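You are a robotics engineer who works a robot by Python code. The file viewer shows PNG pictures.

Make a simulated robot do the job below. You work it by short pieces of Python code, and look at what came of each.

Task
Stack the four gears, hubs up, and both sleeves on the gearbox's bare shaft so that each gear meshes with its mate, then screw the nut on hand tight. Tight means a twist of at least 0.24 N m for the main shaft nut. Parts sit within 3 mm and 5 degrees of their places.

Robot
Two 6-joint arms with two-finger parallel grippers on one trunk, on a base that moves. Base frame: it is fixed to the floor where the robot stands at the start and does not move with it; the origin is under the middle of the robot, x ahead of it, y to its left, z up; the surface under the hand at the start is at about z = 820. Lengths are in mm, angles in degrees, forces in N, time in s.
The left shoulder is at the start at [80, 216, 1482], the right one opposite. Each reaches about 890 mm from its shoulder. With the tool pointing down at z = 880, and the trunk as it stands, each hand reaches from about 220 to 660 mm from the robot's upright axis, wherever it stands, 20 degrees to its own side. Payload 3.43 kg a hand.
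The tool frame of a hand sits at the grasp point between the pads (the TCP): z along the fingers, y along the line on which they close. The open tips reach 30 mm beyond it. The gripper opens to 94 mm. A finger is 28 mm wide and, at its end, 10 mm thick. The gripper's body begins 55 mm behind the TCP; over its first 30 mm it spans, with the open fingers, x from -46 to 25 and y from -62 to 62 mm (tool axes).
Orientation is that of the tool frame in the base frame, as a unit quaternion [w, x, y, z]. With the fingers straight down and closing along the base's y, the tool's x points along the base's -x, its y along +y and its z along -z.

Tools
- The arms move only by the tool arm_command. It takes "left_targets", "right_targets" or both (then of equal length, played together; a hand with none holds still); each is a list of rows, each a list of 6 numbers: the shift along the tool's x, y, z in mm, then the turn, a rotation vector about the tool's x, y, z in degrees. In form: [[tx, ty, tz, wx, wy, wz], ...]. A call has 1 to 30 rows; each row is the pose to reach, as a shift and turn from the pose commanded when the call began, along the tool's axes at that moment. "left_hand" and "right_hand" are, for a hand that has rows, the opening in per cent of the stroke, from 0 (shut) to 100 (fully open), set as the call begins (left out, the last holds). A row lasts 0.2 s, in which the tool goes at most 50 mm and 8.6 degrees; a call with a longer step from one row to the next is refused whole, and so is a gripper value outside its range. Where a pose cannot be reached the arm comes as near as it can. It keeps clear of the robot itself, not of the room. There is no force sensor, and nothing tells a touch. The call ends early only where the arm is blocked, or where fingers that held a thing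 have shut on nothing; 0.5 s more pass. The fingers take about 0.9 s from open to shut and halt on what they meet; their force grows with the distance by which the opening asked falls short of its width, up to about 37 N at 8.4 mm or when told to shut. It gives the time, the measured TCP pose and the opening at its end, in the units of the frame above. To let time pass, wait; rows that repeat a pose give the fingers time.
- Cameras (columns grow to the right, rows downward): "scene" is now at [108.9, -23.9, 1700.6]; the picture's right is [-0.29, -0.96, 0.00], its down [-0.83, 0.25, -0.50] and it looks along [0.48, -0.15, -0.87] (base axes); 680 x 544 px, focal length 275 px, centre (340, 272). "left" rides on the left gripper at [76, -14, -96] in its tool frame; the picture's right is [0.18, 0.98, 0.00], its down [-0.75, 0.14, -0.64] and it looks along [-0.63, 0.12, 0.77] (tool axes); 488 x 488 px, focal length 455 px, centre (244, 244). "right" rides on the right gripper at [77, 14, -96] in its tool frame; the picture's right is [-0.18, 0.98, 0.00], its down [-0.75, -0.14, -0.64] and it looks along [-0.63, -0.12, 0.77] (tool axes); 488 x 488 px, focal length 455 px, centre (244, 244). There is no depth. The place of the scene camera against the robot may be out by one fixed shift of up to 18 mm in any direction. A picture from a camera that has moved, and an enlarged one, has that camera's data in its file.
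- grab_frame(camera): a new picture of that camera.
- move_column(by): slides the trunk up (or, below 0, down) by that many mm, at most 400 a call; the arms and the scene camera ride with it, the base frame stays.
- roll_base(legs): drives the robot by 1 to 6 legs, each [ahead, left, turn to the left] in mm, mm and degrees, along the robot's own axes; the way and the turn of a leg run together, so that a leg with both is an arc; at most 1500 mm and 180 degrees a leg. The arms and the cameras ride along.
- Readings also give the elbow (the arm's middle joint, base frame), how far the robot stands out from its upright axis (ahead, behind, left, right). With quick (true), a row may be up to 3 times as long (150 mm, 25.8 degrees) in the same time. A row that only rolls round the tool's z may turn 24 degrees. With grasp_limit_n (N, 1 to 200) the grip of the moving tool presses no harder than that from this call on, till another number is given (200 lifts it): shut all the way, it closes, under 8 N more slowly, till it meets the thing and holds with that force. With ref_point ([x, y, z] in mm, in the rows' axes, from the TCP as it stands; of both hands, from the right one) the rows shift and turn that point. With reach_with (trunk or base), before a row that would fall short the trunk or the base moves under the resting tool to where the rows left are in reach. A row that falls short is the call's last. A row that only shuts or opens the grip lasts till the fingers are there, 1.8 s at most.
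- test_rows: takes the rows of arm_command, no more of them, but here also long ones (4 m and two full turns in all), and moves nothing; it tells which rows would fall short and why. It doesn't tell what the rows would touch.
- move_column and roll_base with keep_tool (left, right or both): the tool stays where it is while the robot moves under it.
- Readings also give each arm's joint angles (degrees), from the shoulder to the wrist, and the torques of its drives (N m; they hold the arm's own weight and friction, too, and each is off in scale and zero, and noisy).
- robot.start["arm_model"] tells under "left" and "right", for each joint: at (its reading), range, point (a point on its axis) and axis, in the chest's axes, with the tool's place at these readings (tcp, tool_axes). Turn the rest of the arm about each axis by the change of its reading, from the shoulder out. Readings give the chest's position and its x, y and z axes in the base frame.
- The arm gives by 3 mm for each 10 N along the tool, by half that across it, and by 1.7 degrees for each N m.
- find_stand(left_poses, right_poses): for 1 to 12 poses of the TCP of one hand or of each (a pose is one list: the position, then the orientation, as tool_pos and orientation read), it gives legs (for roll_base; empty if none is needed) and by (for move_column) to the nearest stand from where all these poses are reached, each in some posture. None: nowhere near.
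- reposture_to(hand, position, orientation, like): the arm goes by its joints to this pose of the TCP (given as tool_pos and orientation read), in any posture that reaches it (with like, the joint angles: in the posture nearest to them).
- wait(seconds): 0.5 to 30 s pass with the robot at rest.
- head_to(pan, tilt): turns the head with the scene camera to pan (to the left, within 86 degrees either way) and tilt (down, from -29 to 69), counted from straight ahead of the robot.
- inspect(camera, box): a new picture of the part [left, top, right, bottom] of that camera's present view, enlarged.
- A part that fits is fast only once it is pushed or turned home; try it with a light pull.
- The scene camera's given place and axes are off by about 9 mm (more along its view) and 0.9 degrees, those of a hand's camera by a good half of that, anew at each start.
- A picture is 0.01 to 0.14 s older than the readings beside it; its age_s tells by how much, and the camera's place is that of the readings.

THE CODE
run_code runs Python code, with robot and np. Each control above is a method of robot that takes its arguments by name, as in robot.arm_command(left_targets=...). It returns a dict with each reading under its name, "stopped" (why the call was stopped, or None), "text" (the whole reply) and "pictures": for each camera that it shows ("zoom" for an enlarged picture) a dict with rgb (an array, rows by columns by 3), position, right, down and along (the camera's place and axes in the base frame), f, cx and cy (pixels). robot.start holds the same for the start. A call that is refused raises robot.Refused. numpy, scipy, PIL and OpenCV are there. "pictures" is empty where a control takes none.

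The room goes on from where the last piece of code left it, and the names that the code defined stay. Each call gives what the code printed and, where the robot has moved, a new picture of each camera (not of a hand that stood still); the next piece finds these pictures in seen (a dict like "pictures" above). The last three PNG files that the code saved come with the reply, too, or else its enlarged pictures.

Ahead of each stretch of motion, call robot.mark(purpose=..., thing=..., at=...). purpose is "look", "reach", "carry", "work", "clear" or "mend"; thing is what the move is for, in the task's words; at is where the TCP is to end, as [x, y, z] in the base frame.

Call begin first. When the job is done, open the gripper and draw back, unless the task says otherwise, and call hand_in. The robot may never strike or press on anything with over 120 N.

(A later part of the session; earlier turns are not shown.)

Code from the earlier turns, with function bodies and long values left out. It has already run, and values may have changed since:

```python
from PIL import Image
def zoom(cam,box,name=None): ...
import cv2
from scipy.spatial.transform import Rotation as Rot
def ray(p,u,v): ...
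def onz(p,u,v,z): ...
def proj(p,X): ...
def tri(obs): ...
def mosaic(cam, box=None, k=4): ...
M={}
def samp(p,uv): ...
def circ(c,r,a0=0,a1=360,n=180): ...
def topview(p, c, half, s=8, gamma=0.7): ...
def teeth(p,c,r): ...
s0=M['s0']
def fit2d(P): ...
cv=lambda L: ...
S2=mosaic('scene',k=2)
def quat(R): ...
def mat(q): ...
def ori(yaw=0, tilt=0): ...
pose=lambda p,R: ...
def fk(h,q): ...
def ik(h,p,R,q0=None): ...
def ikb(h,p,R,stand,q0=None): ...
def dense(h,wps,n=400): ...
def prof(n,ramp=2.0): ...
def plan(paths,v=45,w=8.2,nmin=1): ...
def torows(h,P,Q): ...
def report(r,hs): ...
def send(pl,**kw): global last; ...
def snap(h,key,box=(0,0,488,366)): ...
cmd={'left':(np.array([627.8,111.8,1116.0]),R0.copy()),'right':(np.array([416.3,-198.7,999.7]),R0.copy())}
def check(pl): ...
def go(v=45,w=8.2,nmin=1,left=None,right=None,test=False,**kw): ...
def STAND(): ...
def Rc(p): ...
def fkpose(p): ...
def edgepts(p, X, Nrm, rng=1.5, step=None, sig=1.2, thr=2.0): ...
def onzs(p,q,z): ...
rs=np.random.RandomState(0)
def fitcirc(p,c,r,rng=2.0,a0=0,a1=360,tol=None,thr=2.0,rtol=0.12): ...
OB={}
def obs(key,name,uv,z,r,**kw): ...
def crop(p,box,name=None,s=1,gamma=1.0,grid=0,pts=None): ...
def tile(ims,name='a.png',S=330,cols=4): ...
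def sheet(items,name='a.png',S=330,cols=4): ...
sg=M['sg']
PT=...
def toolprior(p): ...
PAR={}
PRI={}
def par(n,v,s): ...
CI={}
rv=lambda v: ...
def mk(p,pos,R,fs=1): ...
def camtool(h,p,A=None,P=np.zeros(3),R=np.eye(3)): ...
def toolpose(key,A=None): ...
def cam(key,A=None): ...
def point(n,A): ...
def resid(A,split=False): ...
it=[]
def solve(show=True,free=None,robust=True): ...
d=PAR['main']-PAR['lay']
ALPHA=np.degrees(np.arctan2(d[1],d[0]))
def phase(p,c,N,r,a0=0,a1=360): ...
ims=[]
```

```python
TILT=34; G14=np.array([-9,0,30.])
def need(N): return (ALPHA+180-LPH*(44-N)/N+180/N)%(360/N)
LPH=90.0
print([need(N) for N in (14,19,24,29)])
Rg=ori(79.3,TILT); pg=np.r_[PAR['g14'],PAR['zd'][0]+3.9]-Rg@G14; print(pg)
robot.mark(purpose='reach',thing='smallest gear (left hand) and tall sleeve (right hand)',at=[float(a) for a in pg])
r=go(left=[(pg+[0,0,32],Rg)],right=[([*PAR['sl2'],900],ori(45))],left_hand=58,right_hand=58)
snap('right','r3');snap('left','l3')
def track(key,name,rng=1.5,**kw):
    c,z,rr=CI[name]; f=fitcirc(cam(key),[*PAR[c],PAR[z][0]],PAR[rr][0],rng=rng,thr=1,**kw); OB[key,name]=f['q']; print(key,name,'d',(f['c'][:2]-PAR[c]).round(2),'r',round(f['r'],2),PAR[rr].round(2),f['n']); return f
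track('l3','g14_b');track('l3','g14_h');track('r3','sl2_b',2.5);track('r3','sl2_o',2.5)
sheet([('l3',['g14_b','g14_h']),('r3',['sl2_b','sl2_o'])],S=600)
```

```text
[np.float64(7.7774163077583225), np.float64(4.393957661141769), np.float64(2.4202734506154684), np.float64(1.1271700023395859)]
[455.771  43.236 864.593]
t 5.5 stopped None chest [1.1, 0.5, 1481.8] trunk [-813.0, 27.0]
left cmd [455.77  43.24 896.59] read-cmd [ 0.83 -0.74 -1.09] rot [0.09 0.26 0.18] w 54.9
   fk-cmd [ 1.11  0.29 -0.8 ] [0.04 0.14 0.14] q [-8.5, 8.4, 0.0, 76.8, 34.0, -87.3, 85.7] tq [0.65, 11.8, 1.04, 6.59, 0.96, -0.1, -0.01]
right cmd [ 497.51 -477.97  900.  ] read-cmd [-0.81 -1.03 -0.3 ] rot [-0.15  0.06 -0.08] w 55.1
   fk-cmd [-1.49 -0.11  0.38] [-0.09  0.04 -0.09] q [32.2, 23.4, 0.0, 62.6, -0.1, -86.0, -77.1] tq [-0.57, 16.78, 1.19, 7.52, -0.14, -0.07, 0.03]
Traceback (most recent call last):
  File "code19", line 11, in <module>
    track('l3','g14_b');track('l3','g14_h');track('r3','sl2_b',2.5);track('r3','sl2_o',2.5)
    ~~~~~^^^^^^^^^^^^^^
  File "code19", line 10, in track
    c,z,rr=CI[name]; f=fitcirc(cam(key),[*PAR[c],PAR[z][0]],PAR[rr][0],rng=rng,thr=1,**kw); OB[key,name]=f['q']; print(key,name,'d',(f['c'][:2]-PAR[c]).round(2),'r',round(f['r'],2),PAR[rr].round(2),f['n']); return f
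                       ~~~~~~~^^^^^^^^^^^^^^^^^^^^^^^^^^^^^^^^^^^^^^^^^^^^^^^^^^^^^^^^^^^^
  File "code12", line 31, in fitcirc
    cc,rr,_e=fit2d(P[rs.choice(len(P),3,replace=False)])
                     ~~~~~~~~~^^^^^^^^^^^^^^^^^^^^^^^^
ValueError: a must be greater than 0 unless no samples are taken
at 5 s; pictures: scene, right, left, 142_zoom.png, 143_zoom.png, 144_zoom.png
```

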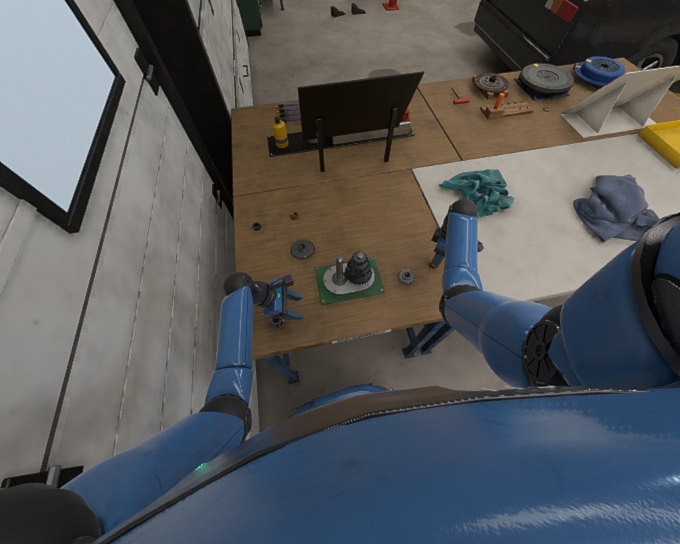

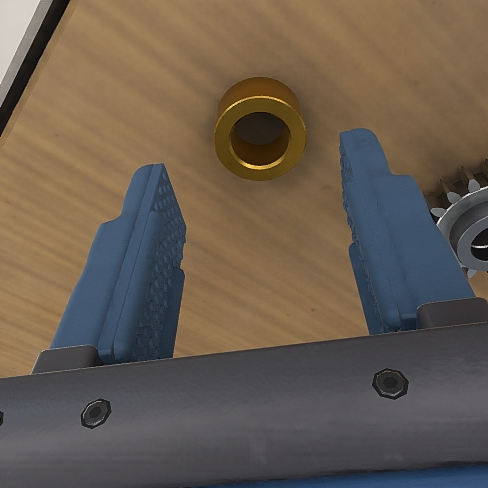

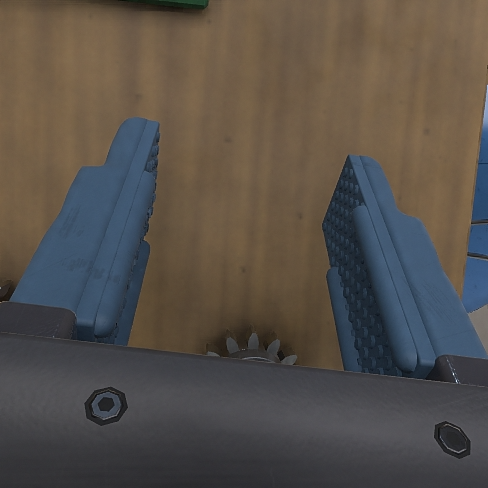

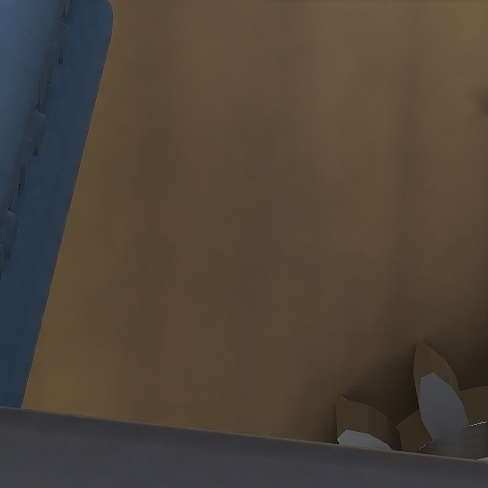

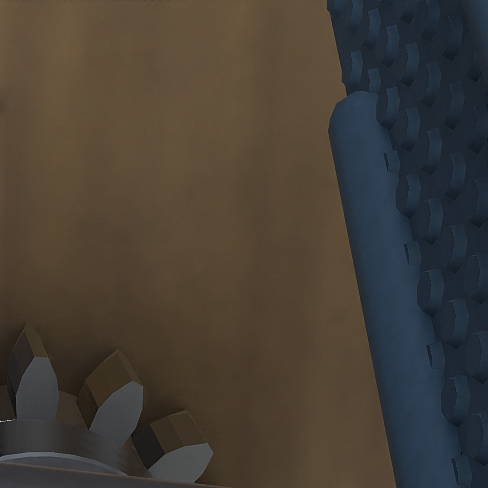

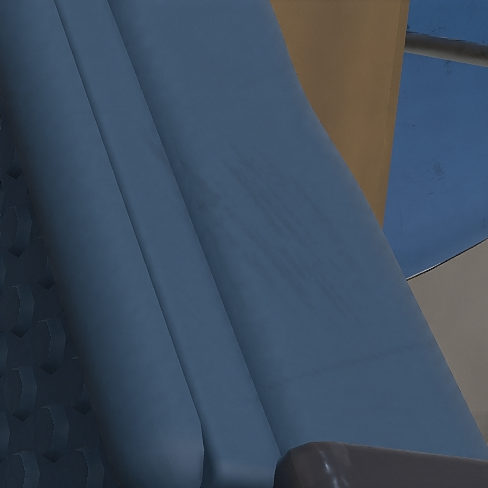

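```python
z=zoom('scene',[240,260,340,340]); crop(z,[0,0,680,544],'a.png',s=1.6,gamma=0.7)
c=cam('l3'); print(c['position'],c['along'],M['l3']['position'],M['l3']['along'],proj(c,[*PAR['g14'],841])/4)
print(onz(c,250*4,400*4,831), onz(c,207*4,8*4,826))
crop(M['l3'],[0,0,1952,1464],'b.png',s=0.5,gamma=0.7)
```

```text
[ 470.561   30.54  1012.778] [-0.099  0.118 -0.988] [ 471.4   31.8 1017.6] [-0.101  0.114 -0.988] [240.997 199.497]
[451.76  118.408 831.   ] [463.666 -40.012 826.   ]
at 5 s; pictures: a.png, b.png
```

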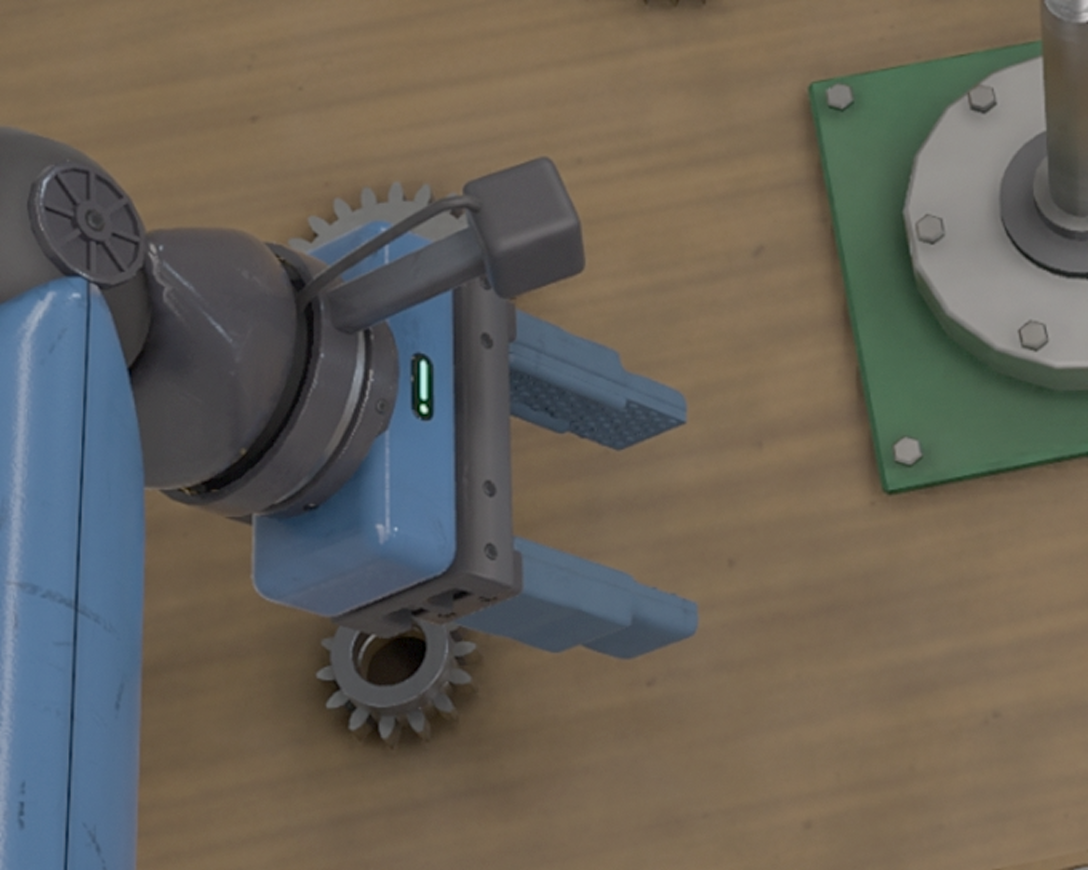

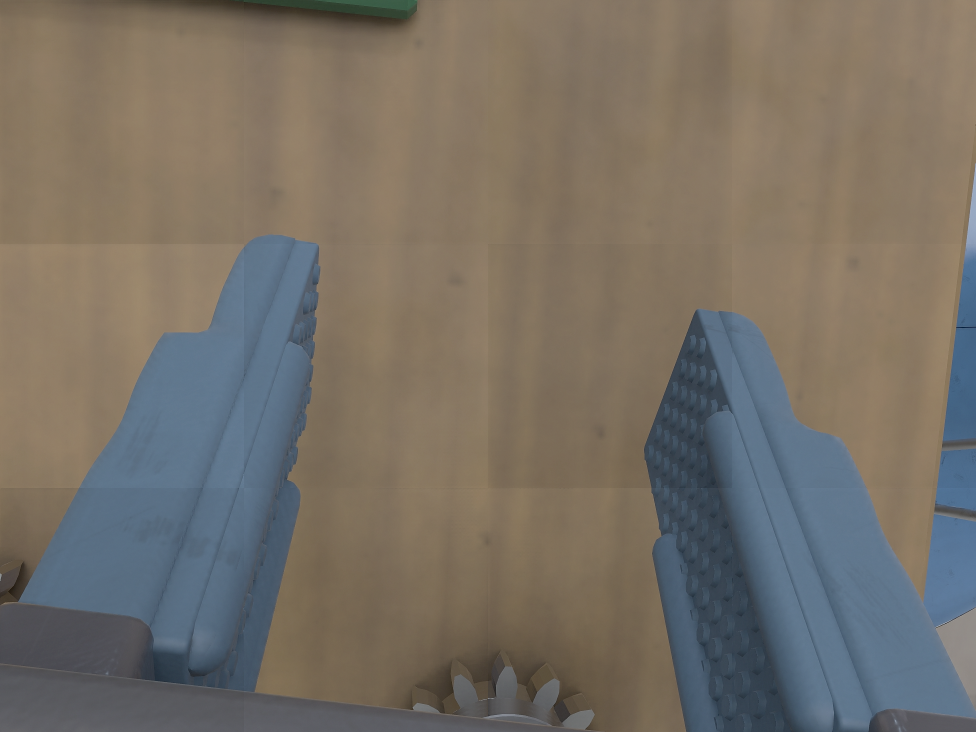

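```python
M['s3']=mosaic('scene',[170,136,510,408]); M['sz3']=z
c=cam('sz3'); f=fitcirc(c,onz(c,390/1.6,655/1.6,841.1),11.3,rng=2,a0=60,a1=280); print(f['c'],f['r'],f['n'])
f2=fitcirc(c,f['c'],17.25,rng=1.2,a0=60,a1=280,thr=1); print(f2['c'],f2['r'],f2['n'])
print('phase',phase(c,[*f['c'][:2],830.8],14,21.5,70,70+180))
c3=cam('s3')
for g in ('g29','g19'):
    ff=fitcirc(c3,[*PAR[g],841.1],11.2); print(g,ff['c'],PAR[g])
track('r3','sl2_b',2.5);track('r3','sl2_o',2.5)
par('g14n',f['c'][:2],50); CI.update(g14n_b=('g14n','zh','rb14'),g14n_h=('g14n','zh','rh14'))
tile([topview(cam('l3'),[*f['c'][:2],830.8],40,5),topview(c,[*f['c'][:2],830.8],40,5),crop(M['r3'],[800,280,1280,760],pts=[OB['r3','sl2_b'],OB['r3','sl2_o']],gamma=0.7)],S=450)
```

```text
[451.149 114.008 841.1  ] 11.085986337009007 160
[451.226 113.723 841.1  ] 17.68343669173875 134
phase (np.float64(6.81529046340704), np.float64(12.572503405921529))
g29 [702.051 -32.701 841.1  ] [702.56  -32.362]
g19 [ 476.837 -360.055  841.1  ] [ 476.536 -359.72 ]
r3 sl2_b d [-0.62  1.78] r 11.27 [11.41] 159
r3 sl2_o d [-0.41  1.94] r 18.17 [17.78] 160
at 5 s; pictures: a.png
```

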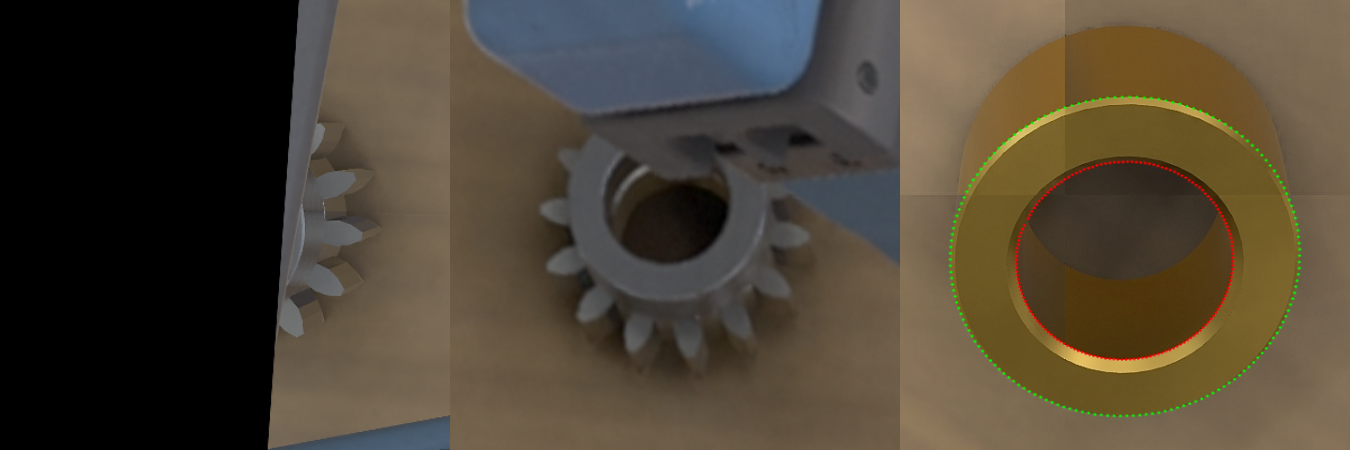

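```python
M['S2']=S2; c=cam('S2'); w=[onz(c,u,v,0) for u,v in [(513,730),(517,860),(505,200)]]; print('wall',w)
Rg=ori(84,TILT); pg=np.r_[451.2,114,PAR['zd'][0]+3.9]-Rg@G14; wr=pg-205*Rg[:,2]; print(pg,'wrist',wr)
assert w[0][1]-wr[1]>110
robot.mark(purpose='reach',thing='smallest gear',at=[float(a) for a in pg])
r=go(left=[(pg+[0,-30,27],ori(82.5,TILT)),(pg+[0,0,18],Rg)])
snap('left','l4')
track('l4','g14n_b');track('l4','g14n_h')
sheet([('l4',['g14n_b','g14n_h'])],S=600)
```

```text
wall [array([544.76 , 396.329,   0.   ]), array([206.025, 437.039,   0.   ]), array([3300.564,   20.653,    0.   ])]
[452.174 123.263 864.593] wrist [ 464.156  237.27  1034.545]
t 6.4 stopped None chest [0.9, -0.7, 1481.4] trunk [-813.0, 27.0]
left cmd [452.17 123.26 882.59] read-cmd [ 1.13 -1.76  0.01] rot [-0.14  0.2   0.26] w 54.9
   fk-cmd [ 0.55 -0.66  0.2 ] [-0.17  0.17  0.37] q [3.2, 5.9, 0.0, 77.5, 33.7, -89.6, 79.1] tq [0.64, 9.55, 1.09, 6.64, 0.82, -0.01, 0.01]
l4 g14n_b d [ 0.47 -0.51] r 11.48 [11.44] 132
l4 g14n_h d [ 0.5  -0.52] r 17.42 [17.23] 88
at 6 s; pictures: scene, left, a.png
```

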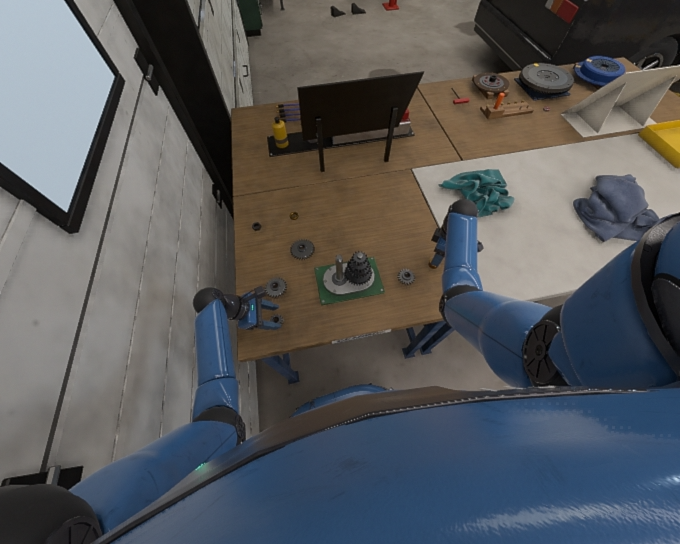

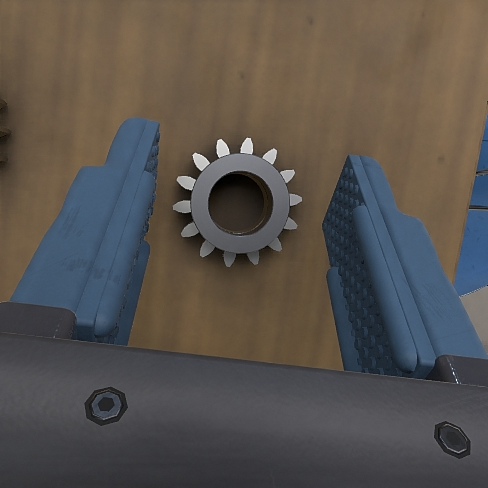

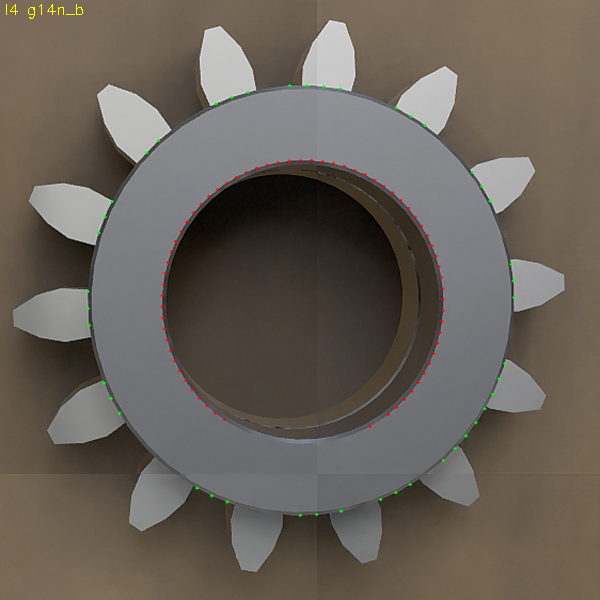

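```python
solve(['left','right','zh','zd','g14n','sl2','zs2','rso','rsb','main','ztop'])
Pt,Rt=toolpose('l4'); c=cam('l4'); print('tool-cmd',Pt-cmd['left'][0],np.degrees(Rot.from_matrix(Rt@cmd['left'][1].T).as_rotvec()))
ph=phase(c,[*PAR['g14n'],PAR['zd'][0]],14,21.5)[0]; print('phase',ph)
def tiprad(c,cen,N,ph):
    X=circ(cen,1.5*N+3,ph,ph+360,N); q,ok=edgepts(c,X,(X-cen)/(1.5*N+3),1.0); return fit2d(onzs(c,q[ok],cen[2]))
print('tip',tiprad(c,np.r_[PAR['g14n'],PAR['zd']],14,ph))
d=np.r_[PAR['g14n'],PAR['zd'][0]+3.9]-(Pt+Rt@G14); print('delta',d)
assert np.abs(d-[0,0,-18]).max()<2.5
def hold(h,n=1,**kw): return send({h:([cmd[h][0]]*n,[cmd[h][1]]*n)},**kw)
r=go(left=[(cmd['left'][0]+d,cmd['left'][1])],v=12)
r=hold('left',left_hand=0)
snap('left','l5'); crop(M['l5'],[600,450,1400,1250],'a.png',gamma=0.7)
```

```text
left [-2.259 -0.422  4.466  0.128 -0.134  0.065] +- [0.56 0.25 0.88 0.07 0.1  0.09]
right [ 5.131 -1.947 -3.165  0.43  -0.071  0.435] +- [0.6  0.22 0.93 0.06 0.1  0.08]
main [ 530.123 -127.188] +- [0.54 0.29]
sl2 [ 496.364 -476.717] +- [0.6  0.45]
zh [841.39] +- [0.95]
zd [831.05] +- [0.96]
ztop [991.781] +- [1.17]
zs2 [838.963] +- [1.07]
rso [17.933] +- [0.1]
rsb [11.158] +- [0.07]
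g14n [451.711 113.507] +- [0.52 0.58]
cost 207.08206405782087 {('r0', 'g19_b'): 8.5, ('s0', 'g29_b'): 11.7, ('s0', 'g29_h'): 17.1, ('s0', 'g24_b'): 6.5, ('s0', 'g24_h'): 7.9, ('s0', 'g14_b'): 8.8, ('s0', 'g14_h'): 7.5, ('l2', 'g24_d'): 7.9, ('s0', 'sl2_b'): 7.0, ('right', 'tool'): 14.6, 'prior': 20.4}
tool-cmd [ 1.14  -1.448 -1.187] [-0.156  0.148  0.328]
phase 6.596486086761468
tip (array([451.677, 113.485]), np.float64(23.87509851976576), np.float64(0.007754148881772949))
delta [ -0.605   1.042 -16.58 ]
t 7.3 stopped None chest [1.0, 0.1, 1480.6] trunk [-813.0, 27.0]
left cmd [451.57 124.31 866.01] read-cmd [ 0.43 -0.31  0.79] rot [-0.09  0.15  0.36] w 54.9
   fk-cmd [ 0.79 -0.94  1.29] [-0.13  0.09  0.35] q [3.3, 6.5, 0.0, 73.9, 33.7, -87.1, 77.3] tq [0.45, 10.78, 0.91, 6.08, 0.9, -0.05, -0.05]
t 8.3 stopped None chest [0.7, 0.2, 1480.6] trunk [-813.0, 27.0]
left cmd [451.57 124.31 866.01] read-cmd [ 0.33 -1.41  1.09] rot [-0.09  0.15  0.36] w 34.2
   fk-cmd [ 0.44 -0.97  1.34] [-0.15  0.18  0.3 ] q [3.3, 6.5, 0.0, 73.9, 33.7, -87.2, 77.3] tq [0.84, 9.92, 0.46, 6.69, 0.81, 0.01, -0.03]
at 8 s; pictures: scene, left, a.png
```

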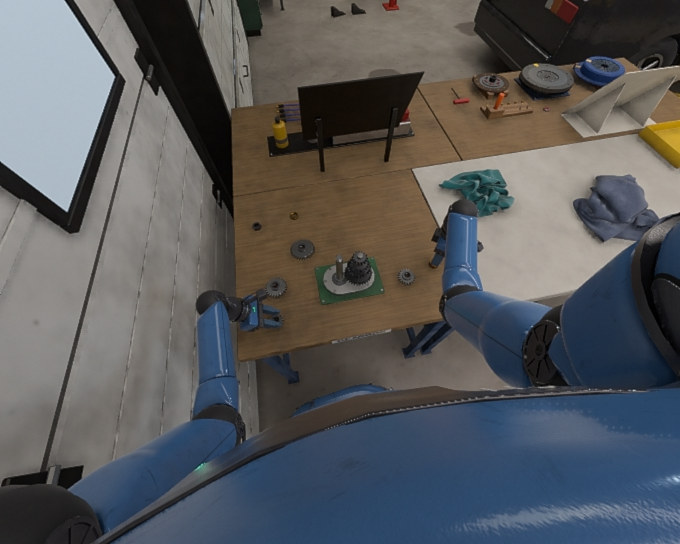

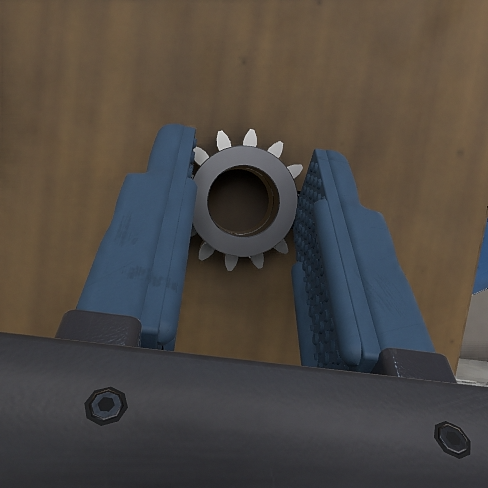

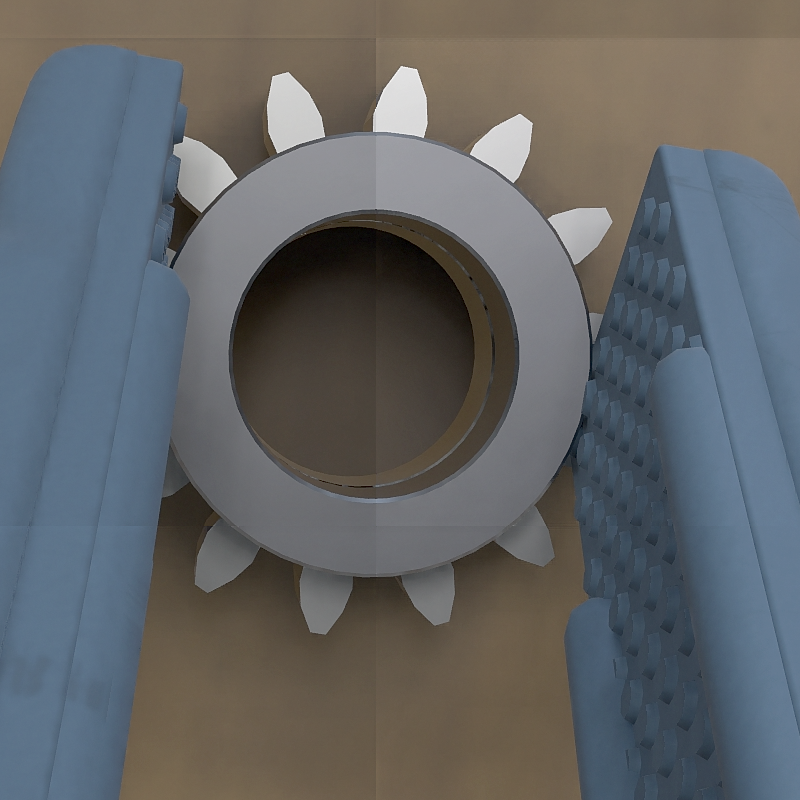

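```python
def held(key,Pin,N=None,rb=11.44,rh=17.23,rng=1.5,show=True):
    # Pin: hub-top centre in tool frame (guess). returns world circles using that height
    c=cam(key); Pt,Rt=toolpose(key); X=Pt+Rt@Pin
    f=fitcirc(c,X,rb,rng=rng,thr=1); g=fitcirc(c,f['c'],rh,rng=0.8,thr=1)
    OB[key,'hb']=f['q']; OB[key,'hh']=g['q']
    print(key,'bore',f['c'].round(2),round(f['r'],3),f['n'],'hub',g['c'].round(2),round(g['r'],3),g['n'],'in tool',(Rt.T@(g['c']-Pt)).round(2))
    return f,g
def tips(c,cen,N,ph,rng=1.0):
    cen=np.array(cen,float); X=circ(cen,1.5*N+2.9,ph,ph+360,N); q,ok=edgepts(c,X,(X-cen)/(1.5*N+2.9),rng); q=q[ok]; P=onzs(c,q,cen[2]); best=None
    for _ in range(300):
        cc,rr,_e=fit2d(P[rs.choice(len(P),3,replace=False)]); inl=np.abs(np.linalg.norm(P[:,:2]-cc,axis=1)-rr)<0.04
        if abs(rr-1.5*N-2.9)<1 and (best is None or inl.sum()>best.sum()): best=inl
    cc,rr,e=fit2d(P[best]); print('tips',cc.round(2),round(rr,3),int(best.sum())); return cc,rr,q[best]
Pt,Rt=toolpose('l5'); H14=Rt.T@(np.r_[PAR['g14n'],PAR['zh']]-Pt)
f,g=held('l5',H14); H14=Rt.T@(g['c']-Pt)
c=cam('l5'); cen=np.r_[g['c'][:2],PAR['zd']]
ph=np.mean([phase(c,cen,14,21.5,a,a+51.43)[0] for a in (60,240)]); print(ph); tips(c,cen,14,ph)
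dy=need(14)-ph; Rn=rv([0,0,dy])@cmd['left'][1]
off=Pt-cmd['left'][0]
pa=np.r_[PAR['main'],PAR['ztop'][0]+10+22]-rv([0,0,dy])@Rt@H14-[0.8,-0.8,0]; print(off,dy,pa)
robot.mark(purpose='carry',thing='smallest gear',at=[float(a) for a in pa-[0,0,142]])
p0=cmd['left'][0]
r=go(left=[(p0+[1,-3,30],cmd['left'][1]),([490,10,1010],Rn),(pa+[-15,45,0],Rn),(pa,Rn)],v=40)
snap('left','l6'); f,g=held('l6',H14)
c=cam('l6'); crop(M['l6'],[600,450,1400,1250],'a.png',s=1.4,gamma=0.7,pts=[proj(c,circ([*PAR['main'],PAR['ztop'][0]],8.5,n=40)),OB['l6','hh'][::3]])
```

```text
l5 bore [450.93 114.25 841.39] 11.431 129 hub [450.93 114.25 841.39] 17.073 71 in tool [-6.36  0.05 26.02]
6.6800208794560625
tips [450.9  114.22] 23.912 8
[ 0.412 -0.78   0.488] 1.09739542830226 [ 530.192 -117.091 1048.891]
t 11.0 stopped None chest [0.9, 0.2, 1480.6] trunk [-813.0, 27.0]
left cmd [ 530.19 -117.09 1048.89] read-cmd [ 1.91 -2.41 -1.39] rot [0.02 0.37 0.3 ] w 34.2
   fk-cmd [ 2.11 -1.36 -0.66] [-0.06  0.26  0.23] q [-25.4, 26.6, 0.0, 77.8, 31.7, -91.0, 115.2] tq [1.14, 17.94, 0.92, 7.66, 1.03, 0.4, -0.04]
l6 bore [ 531.76 -127.89 1022.36] 11.432 151 hub [ 531.79 -127.89 1022.36] 17.333 78 in tool [-6.36  0.03 26.03]
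at 11 s; pictures: scene, left, a.png
```

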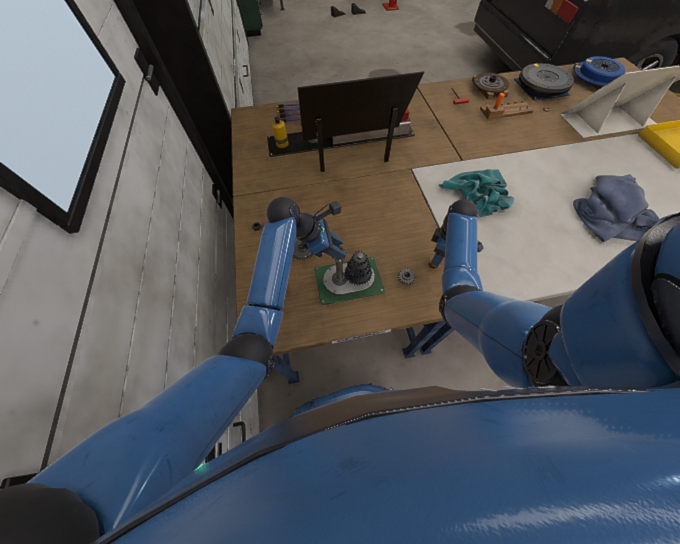

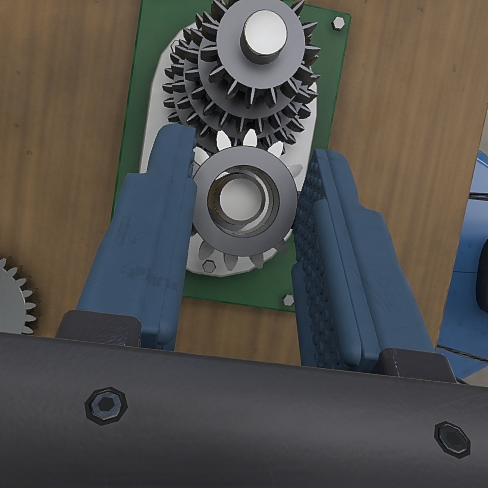

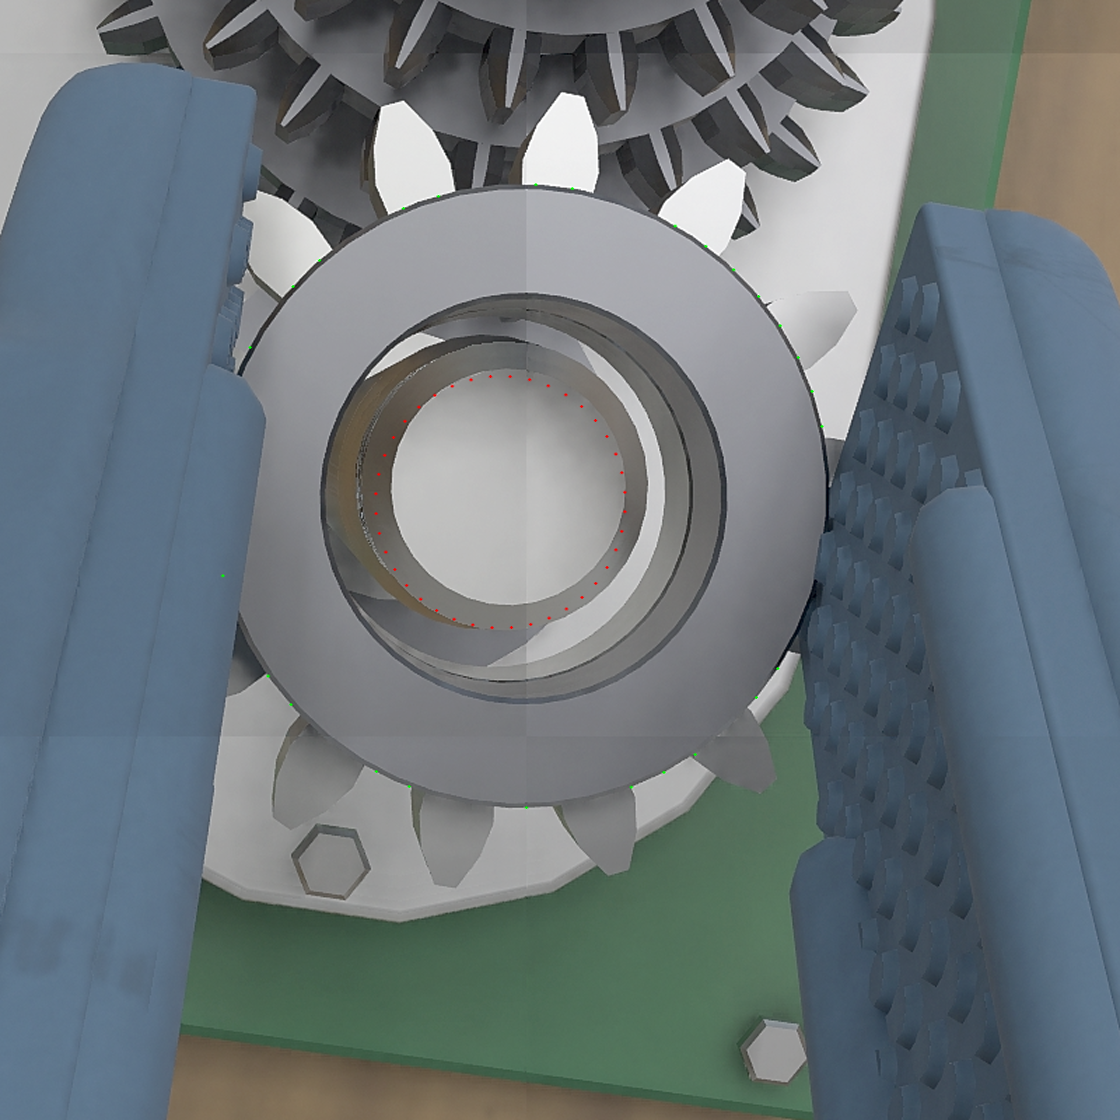

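```python
par('rtop',8,1); CI['topf']=('main','ztop','rtop')
track('l6','topf',1.2); track('l6','L4'); track('l6','L3',a0=-20,a1=150); track('l6','L2',a0=-20,a1=150); 
c=cam('l6')
print([ (n,proj(c,point(n,PAR)).round(1)) for n in ('b1','b4','b7')])
PT['l6','b4']=(600+776/1.4,450+1050/1.4); PT['l6','b7']=(600+331/1.4,450+864/1.4)
solve(['left','right','zh','zd','main','lay','ztop','rtop','zcol','zL1','zL2','zL3','zL4','v_l6'])
c=cam('l6'); f,g=held('l6',H14); cen=f['c']-[0,0,10.3]
tips(c,cen,14,7.9)
ims=[]
for i,N in zip('1234',(30,25,20,15)):
    cc=[*PAR['lay'],PAR['zL'+i][0]]; print(N,phase(c,cc,N,1.5*N-1,0,144)[0],(ALPHA+90)%(360/N))
    im=topview(c,cc,52,6,0.6).copy()
    for j in range(N):
        a=np.radians(ALPHA+90+j*360/N); P=[(int((52-r*np.sin(a))*6*16),int((52-r*np.cos(a))*6*16)) for r in (1.5*N-7,1.5*N-4)]
        cv2.line(im,P[0],P[1],(255,0,0),1,cv2.LINE_AA,4)
    ims.append(im)
tile(ims,S=624,cols=2)
d=PAR['main']-PAR['lay']; print(np.degrees(np.arctan2(d[1],d[0])),np.linalg.norm(d))
Pt,Rt=toolpose('l6'); print('tool-cmd',Pt-cmd['left'][0],np.degrees(Rot.from_matrix(Rt@cmd['left'][1].T).as_rotvec()))
print('rel rot since grasp',np.degrees(Rot.from_matrix(Rt@toolpose('l5')[1].T).as_rotvec()))
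print('offset',PAR['main']-f['c'][:2])
```

```text
l6 topf d [-0.45 -1.07] r 7.96 [8.] 157
l6 L4 d [-0.82 -1.07] r 18.73 [18.76] 123
l6 L3 d [-0.84 -1.14] r 26.2 [26.23] 150
l6 L2 d [-0.86 -1.2 ] r 33.67 [33.74] 117
[('b1', array([1351. ,   98.2])), ('b4', array([1154.2, 1210.8])), ('b7', array([ 835.2, 1076. ]))]
left [-1.653 -0.566  3.702  0.115 -0.242  0.048] +- [0.45 0.2  0.75 0.06 0.08 0.07]
right [ 5.748 -1.789 -4.059  0.447 -0.11   0.475] +- [0.5  0.2  0.79 0.05 0.09 0.08]
lay [ 523.687 -192.991] +- [0.35 0.26]
main [ 529.816 -127.364] +- [0.34 0.26]
zh [841.93] +- [0.83]
zd [831.589] +- [0.84]
zL1 [872.326] +- [0.8]
zL2 [914.405] +- [0.77]
zL3 [936.476] +- [0.77]
zL4 [968.547] +- [0.78]
zcol [860.225] +- [0.83]
ztop [992.323] +- [0.89]
rtop [7.997] +- [0.05]
v_l6 [ 0.108  0.6    0.328  0.059 -0.006  0.028] +- [0.38 0.32 0.36 0.07 0.07 0.07]
cost 216.75828022019175 {('r0', 'g19_b'): 8.5, ('s0', 'g29_b'): 11.6, ('s0', 'g29_h'): 17.2, ('s0', 'g24_b'): 6.7, ('s0', 'g24_h'): 7.3, ('s0', 'g14_b'): 9.4, ('s0', 'g14_h'): 6.8, ('l2', 'g24_d'): 8.7, ('s0', 'sl2_b'): 6.9, ('right', 'tool'): 14.2, 'prior': 26.4}
l6 bore [ 531.88 -127.06 1022.67] 11.517 151 hub [ 531.91 -127.07 1022.67] 17.461 78 in tool [-6.52  0.04 25.92]
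tips [ 531.83 -127.06] 24.068 8
30 -0.8101142127886793 6.920273450615468
25 -1.6300149416558267 2.120273450615464
20 -4.900039577799329 12.920273450615468
15 -11.027932744118452 6.920273450615468
84.66469174391375 65.91297863921552
tool-cmd [ 2.627 -0.917 -1.092] [-0.017  0.323  0.321]
rel rot since grasp [0.11  0.15  1.112]
offset [-2.069 -0.3  ]
at 11 s; pictures: a.png
```

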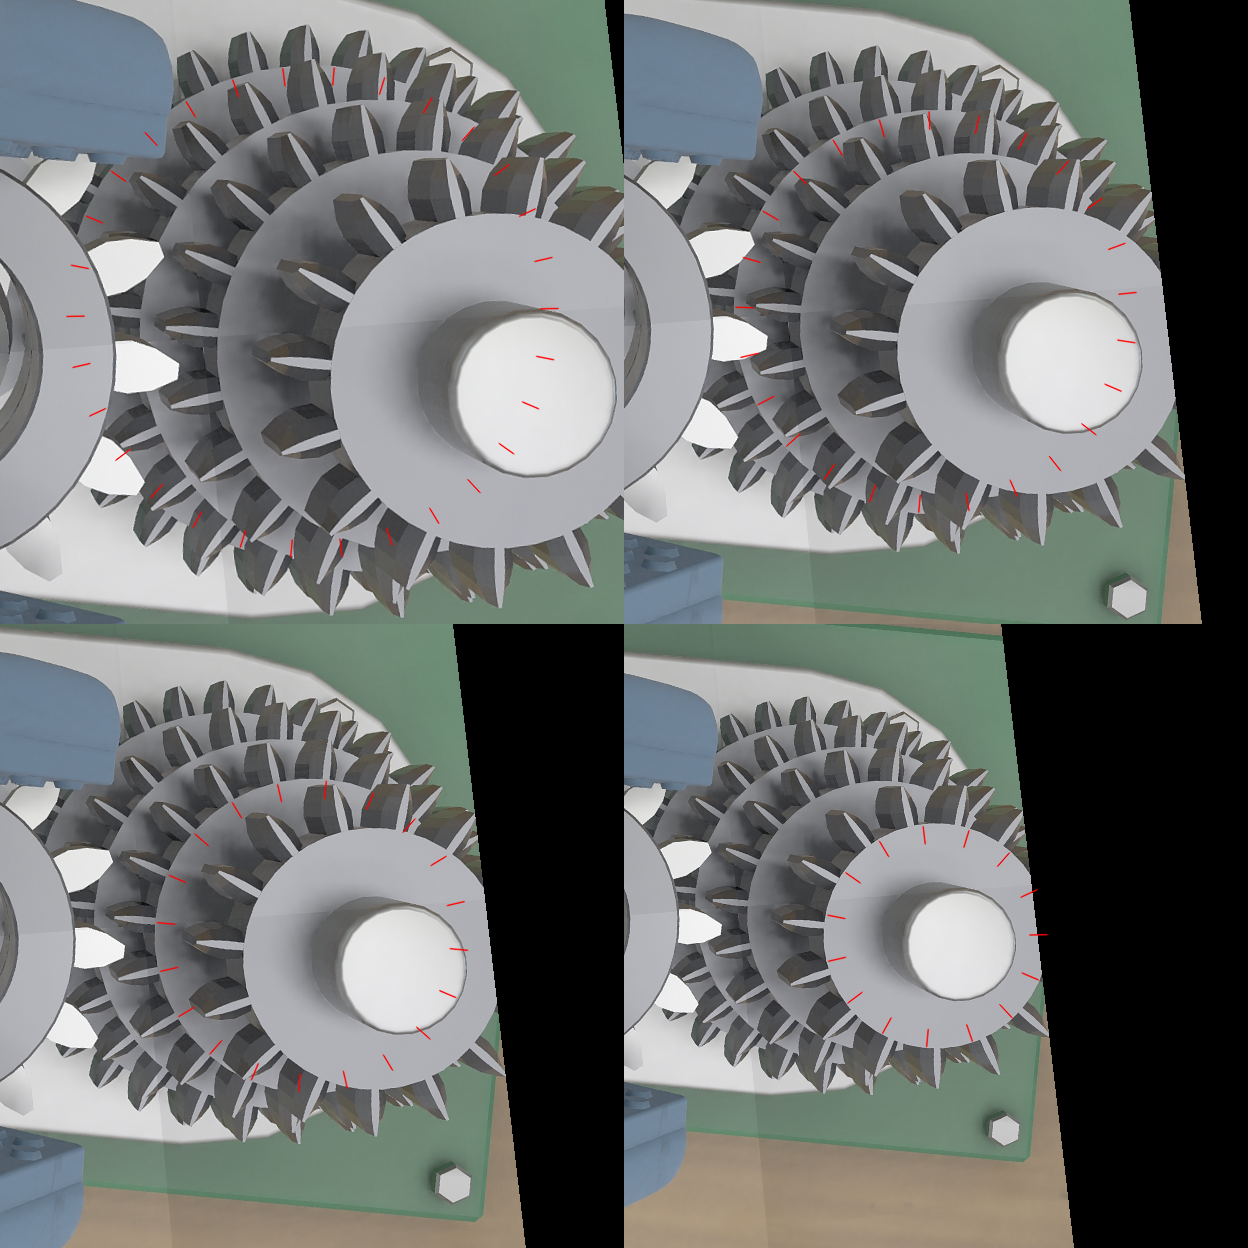

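```python
def polar(p,c,r0,r1,a0,a1,s=4,sr=8,gamma=0.6):
    a=np.radians(a0+(np.arange(int((a1-a0)*s))+.5)/s); r=r1-(np.arange(int((r1-r0)*sr))+.5)/sr
    X=np.zeros((len(r),len(a),3)); X[...,0]=c[0]+r[:,None]*np.cos(a); X[...,1]=c[1]+r[:,None]*np.sin(a); X[...,2]=c[2]
    im=np.ascontiguousarray((255*(samp(p,proj(p,X))/255)**gamma).astype(np.uint8)); H=len(r)
    for t in range(int(np.ceil(a0/10))*10,int(a1),10):
        x=int((t-a0)*s); cv2.line(im,(x,H-22),(x,H-12),(255,255,0),1); cv2.putText(im,str(t),(x-10,H-2),0,0.35,(255,255,0),1)
    return im
ims=[]
for i,N in zip('1234',(30,25,20,15)):
    cc=[*PAR['lay'],PAR['zL'+i][0]]
    for k in ('l6','sg'): ims.append(polar(cam(k),cc,1.5*N-7,1.5*N+5,-20,260,s=5,sr=10))
Image.fromarray(np.vstack(ims)).save('a.png')
```

```text
at 11 s; pictures: a.png
```

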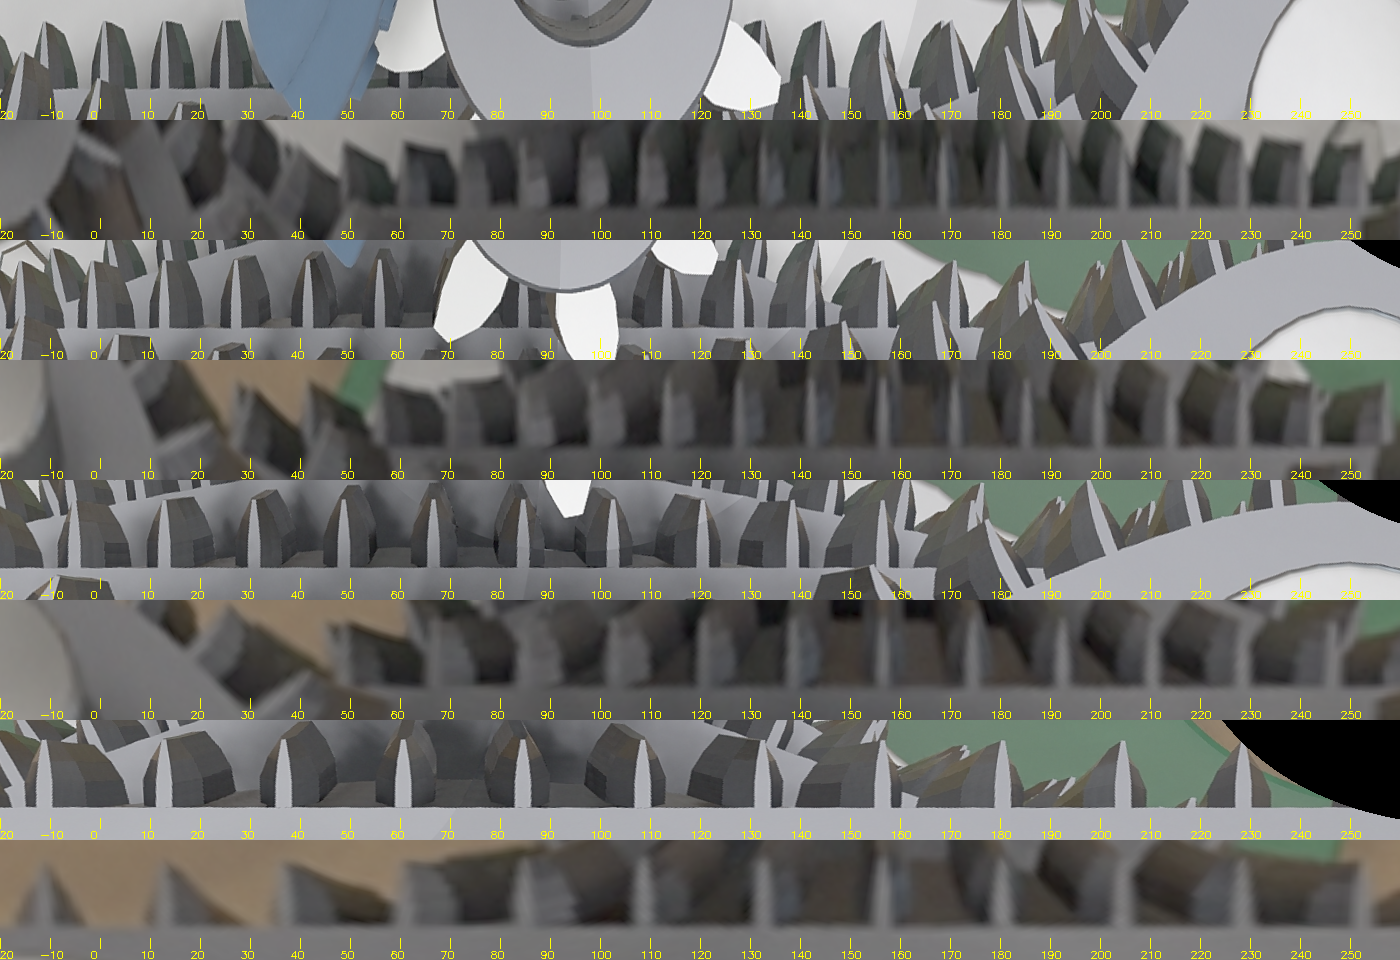

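```python
ALPHA=84.7; LPH=0.0
Pt,Rt=toolpose('l6'); Hw=f['c'].copy(); H14=Rt.T@(Hw-Pt)
cmd['left']=(Pt.copy(),rv([-0.05,0.22,0.3])@cmd['left'][1])
dy=need(14)-7.8; print(dy)
Rz=rv([0,0,dy]); Rn=Rz@cmd['left'][1]
tcp=lambda zh:np.r_[PAR['main'],zh]-Rz@(Hw-Pt)
def seq(h,segs):
    # segs: list of (waypoints, v, w) joined into one call
    c0=cmd[h]; P=[];Q=[]
    for wps,v,w in segs:
        p,q=plan({h:wps},v,w)[h]; P+=list(p); Q+=list(q); cmd[h]=(p[-1],q[-1])
    cmd[h]=c0; return P,Q
def safe(pl,**kw):
    t=check(pl); assert 'would fall short' not in t,t
    return send(pl,**kw)
P,Q=seq('left',[([(tcp(1019),Rn)],10,7)])
for z in (1017,1014,1010,1005,999,992,983,970,953,935,919,907,900,898): P.append(tcp(z)); Q.append(Rn)
r=safe({'left':(P,Q)})
snap('left','l7'); f,g=held('l7',H14)
crop(M['l7'],[400,100,1600,1400],'a.png',s=0.8,gamma=0.7)
```

```text
12.614285714285668
t 14.4 stopped None chest [1.0, -0.4, 1480.6] trunk [-813.0, 27.0]
left cmd [ 528.75 -118.32  923.13] read-cmd [-0.35  1.02  0.17] rot [-0.19 -0.37 -0.16] w 34.2
   fk-cmd [-1.23  0.56  0.76] [-0.15 -0.36 -0.28] q [-26.9, 22.3, 0.0, 62.1, 30.3, -66.4, 116.7] tq [1.68, 14.46, 0.85, 6.97, 0.36, 0.04, 0.02]
l7 bore [ 529.56 -126.64  898.11] 11.573 51 hub [ 529.66 -126.67  898.11] 17.173 39 in tool [-6.5   0.03 25.93]
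at 14 s; pictures: scene, left, a.png
```

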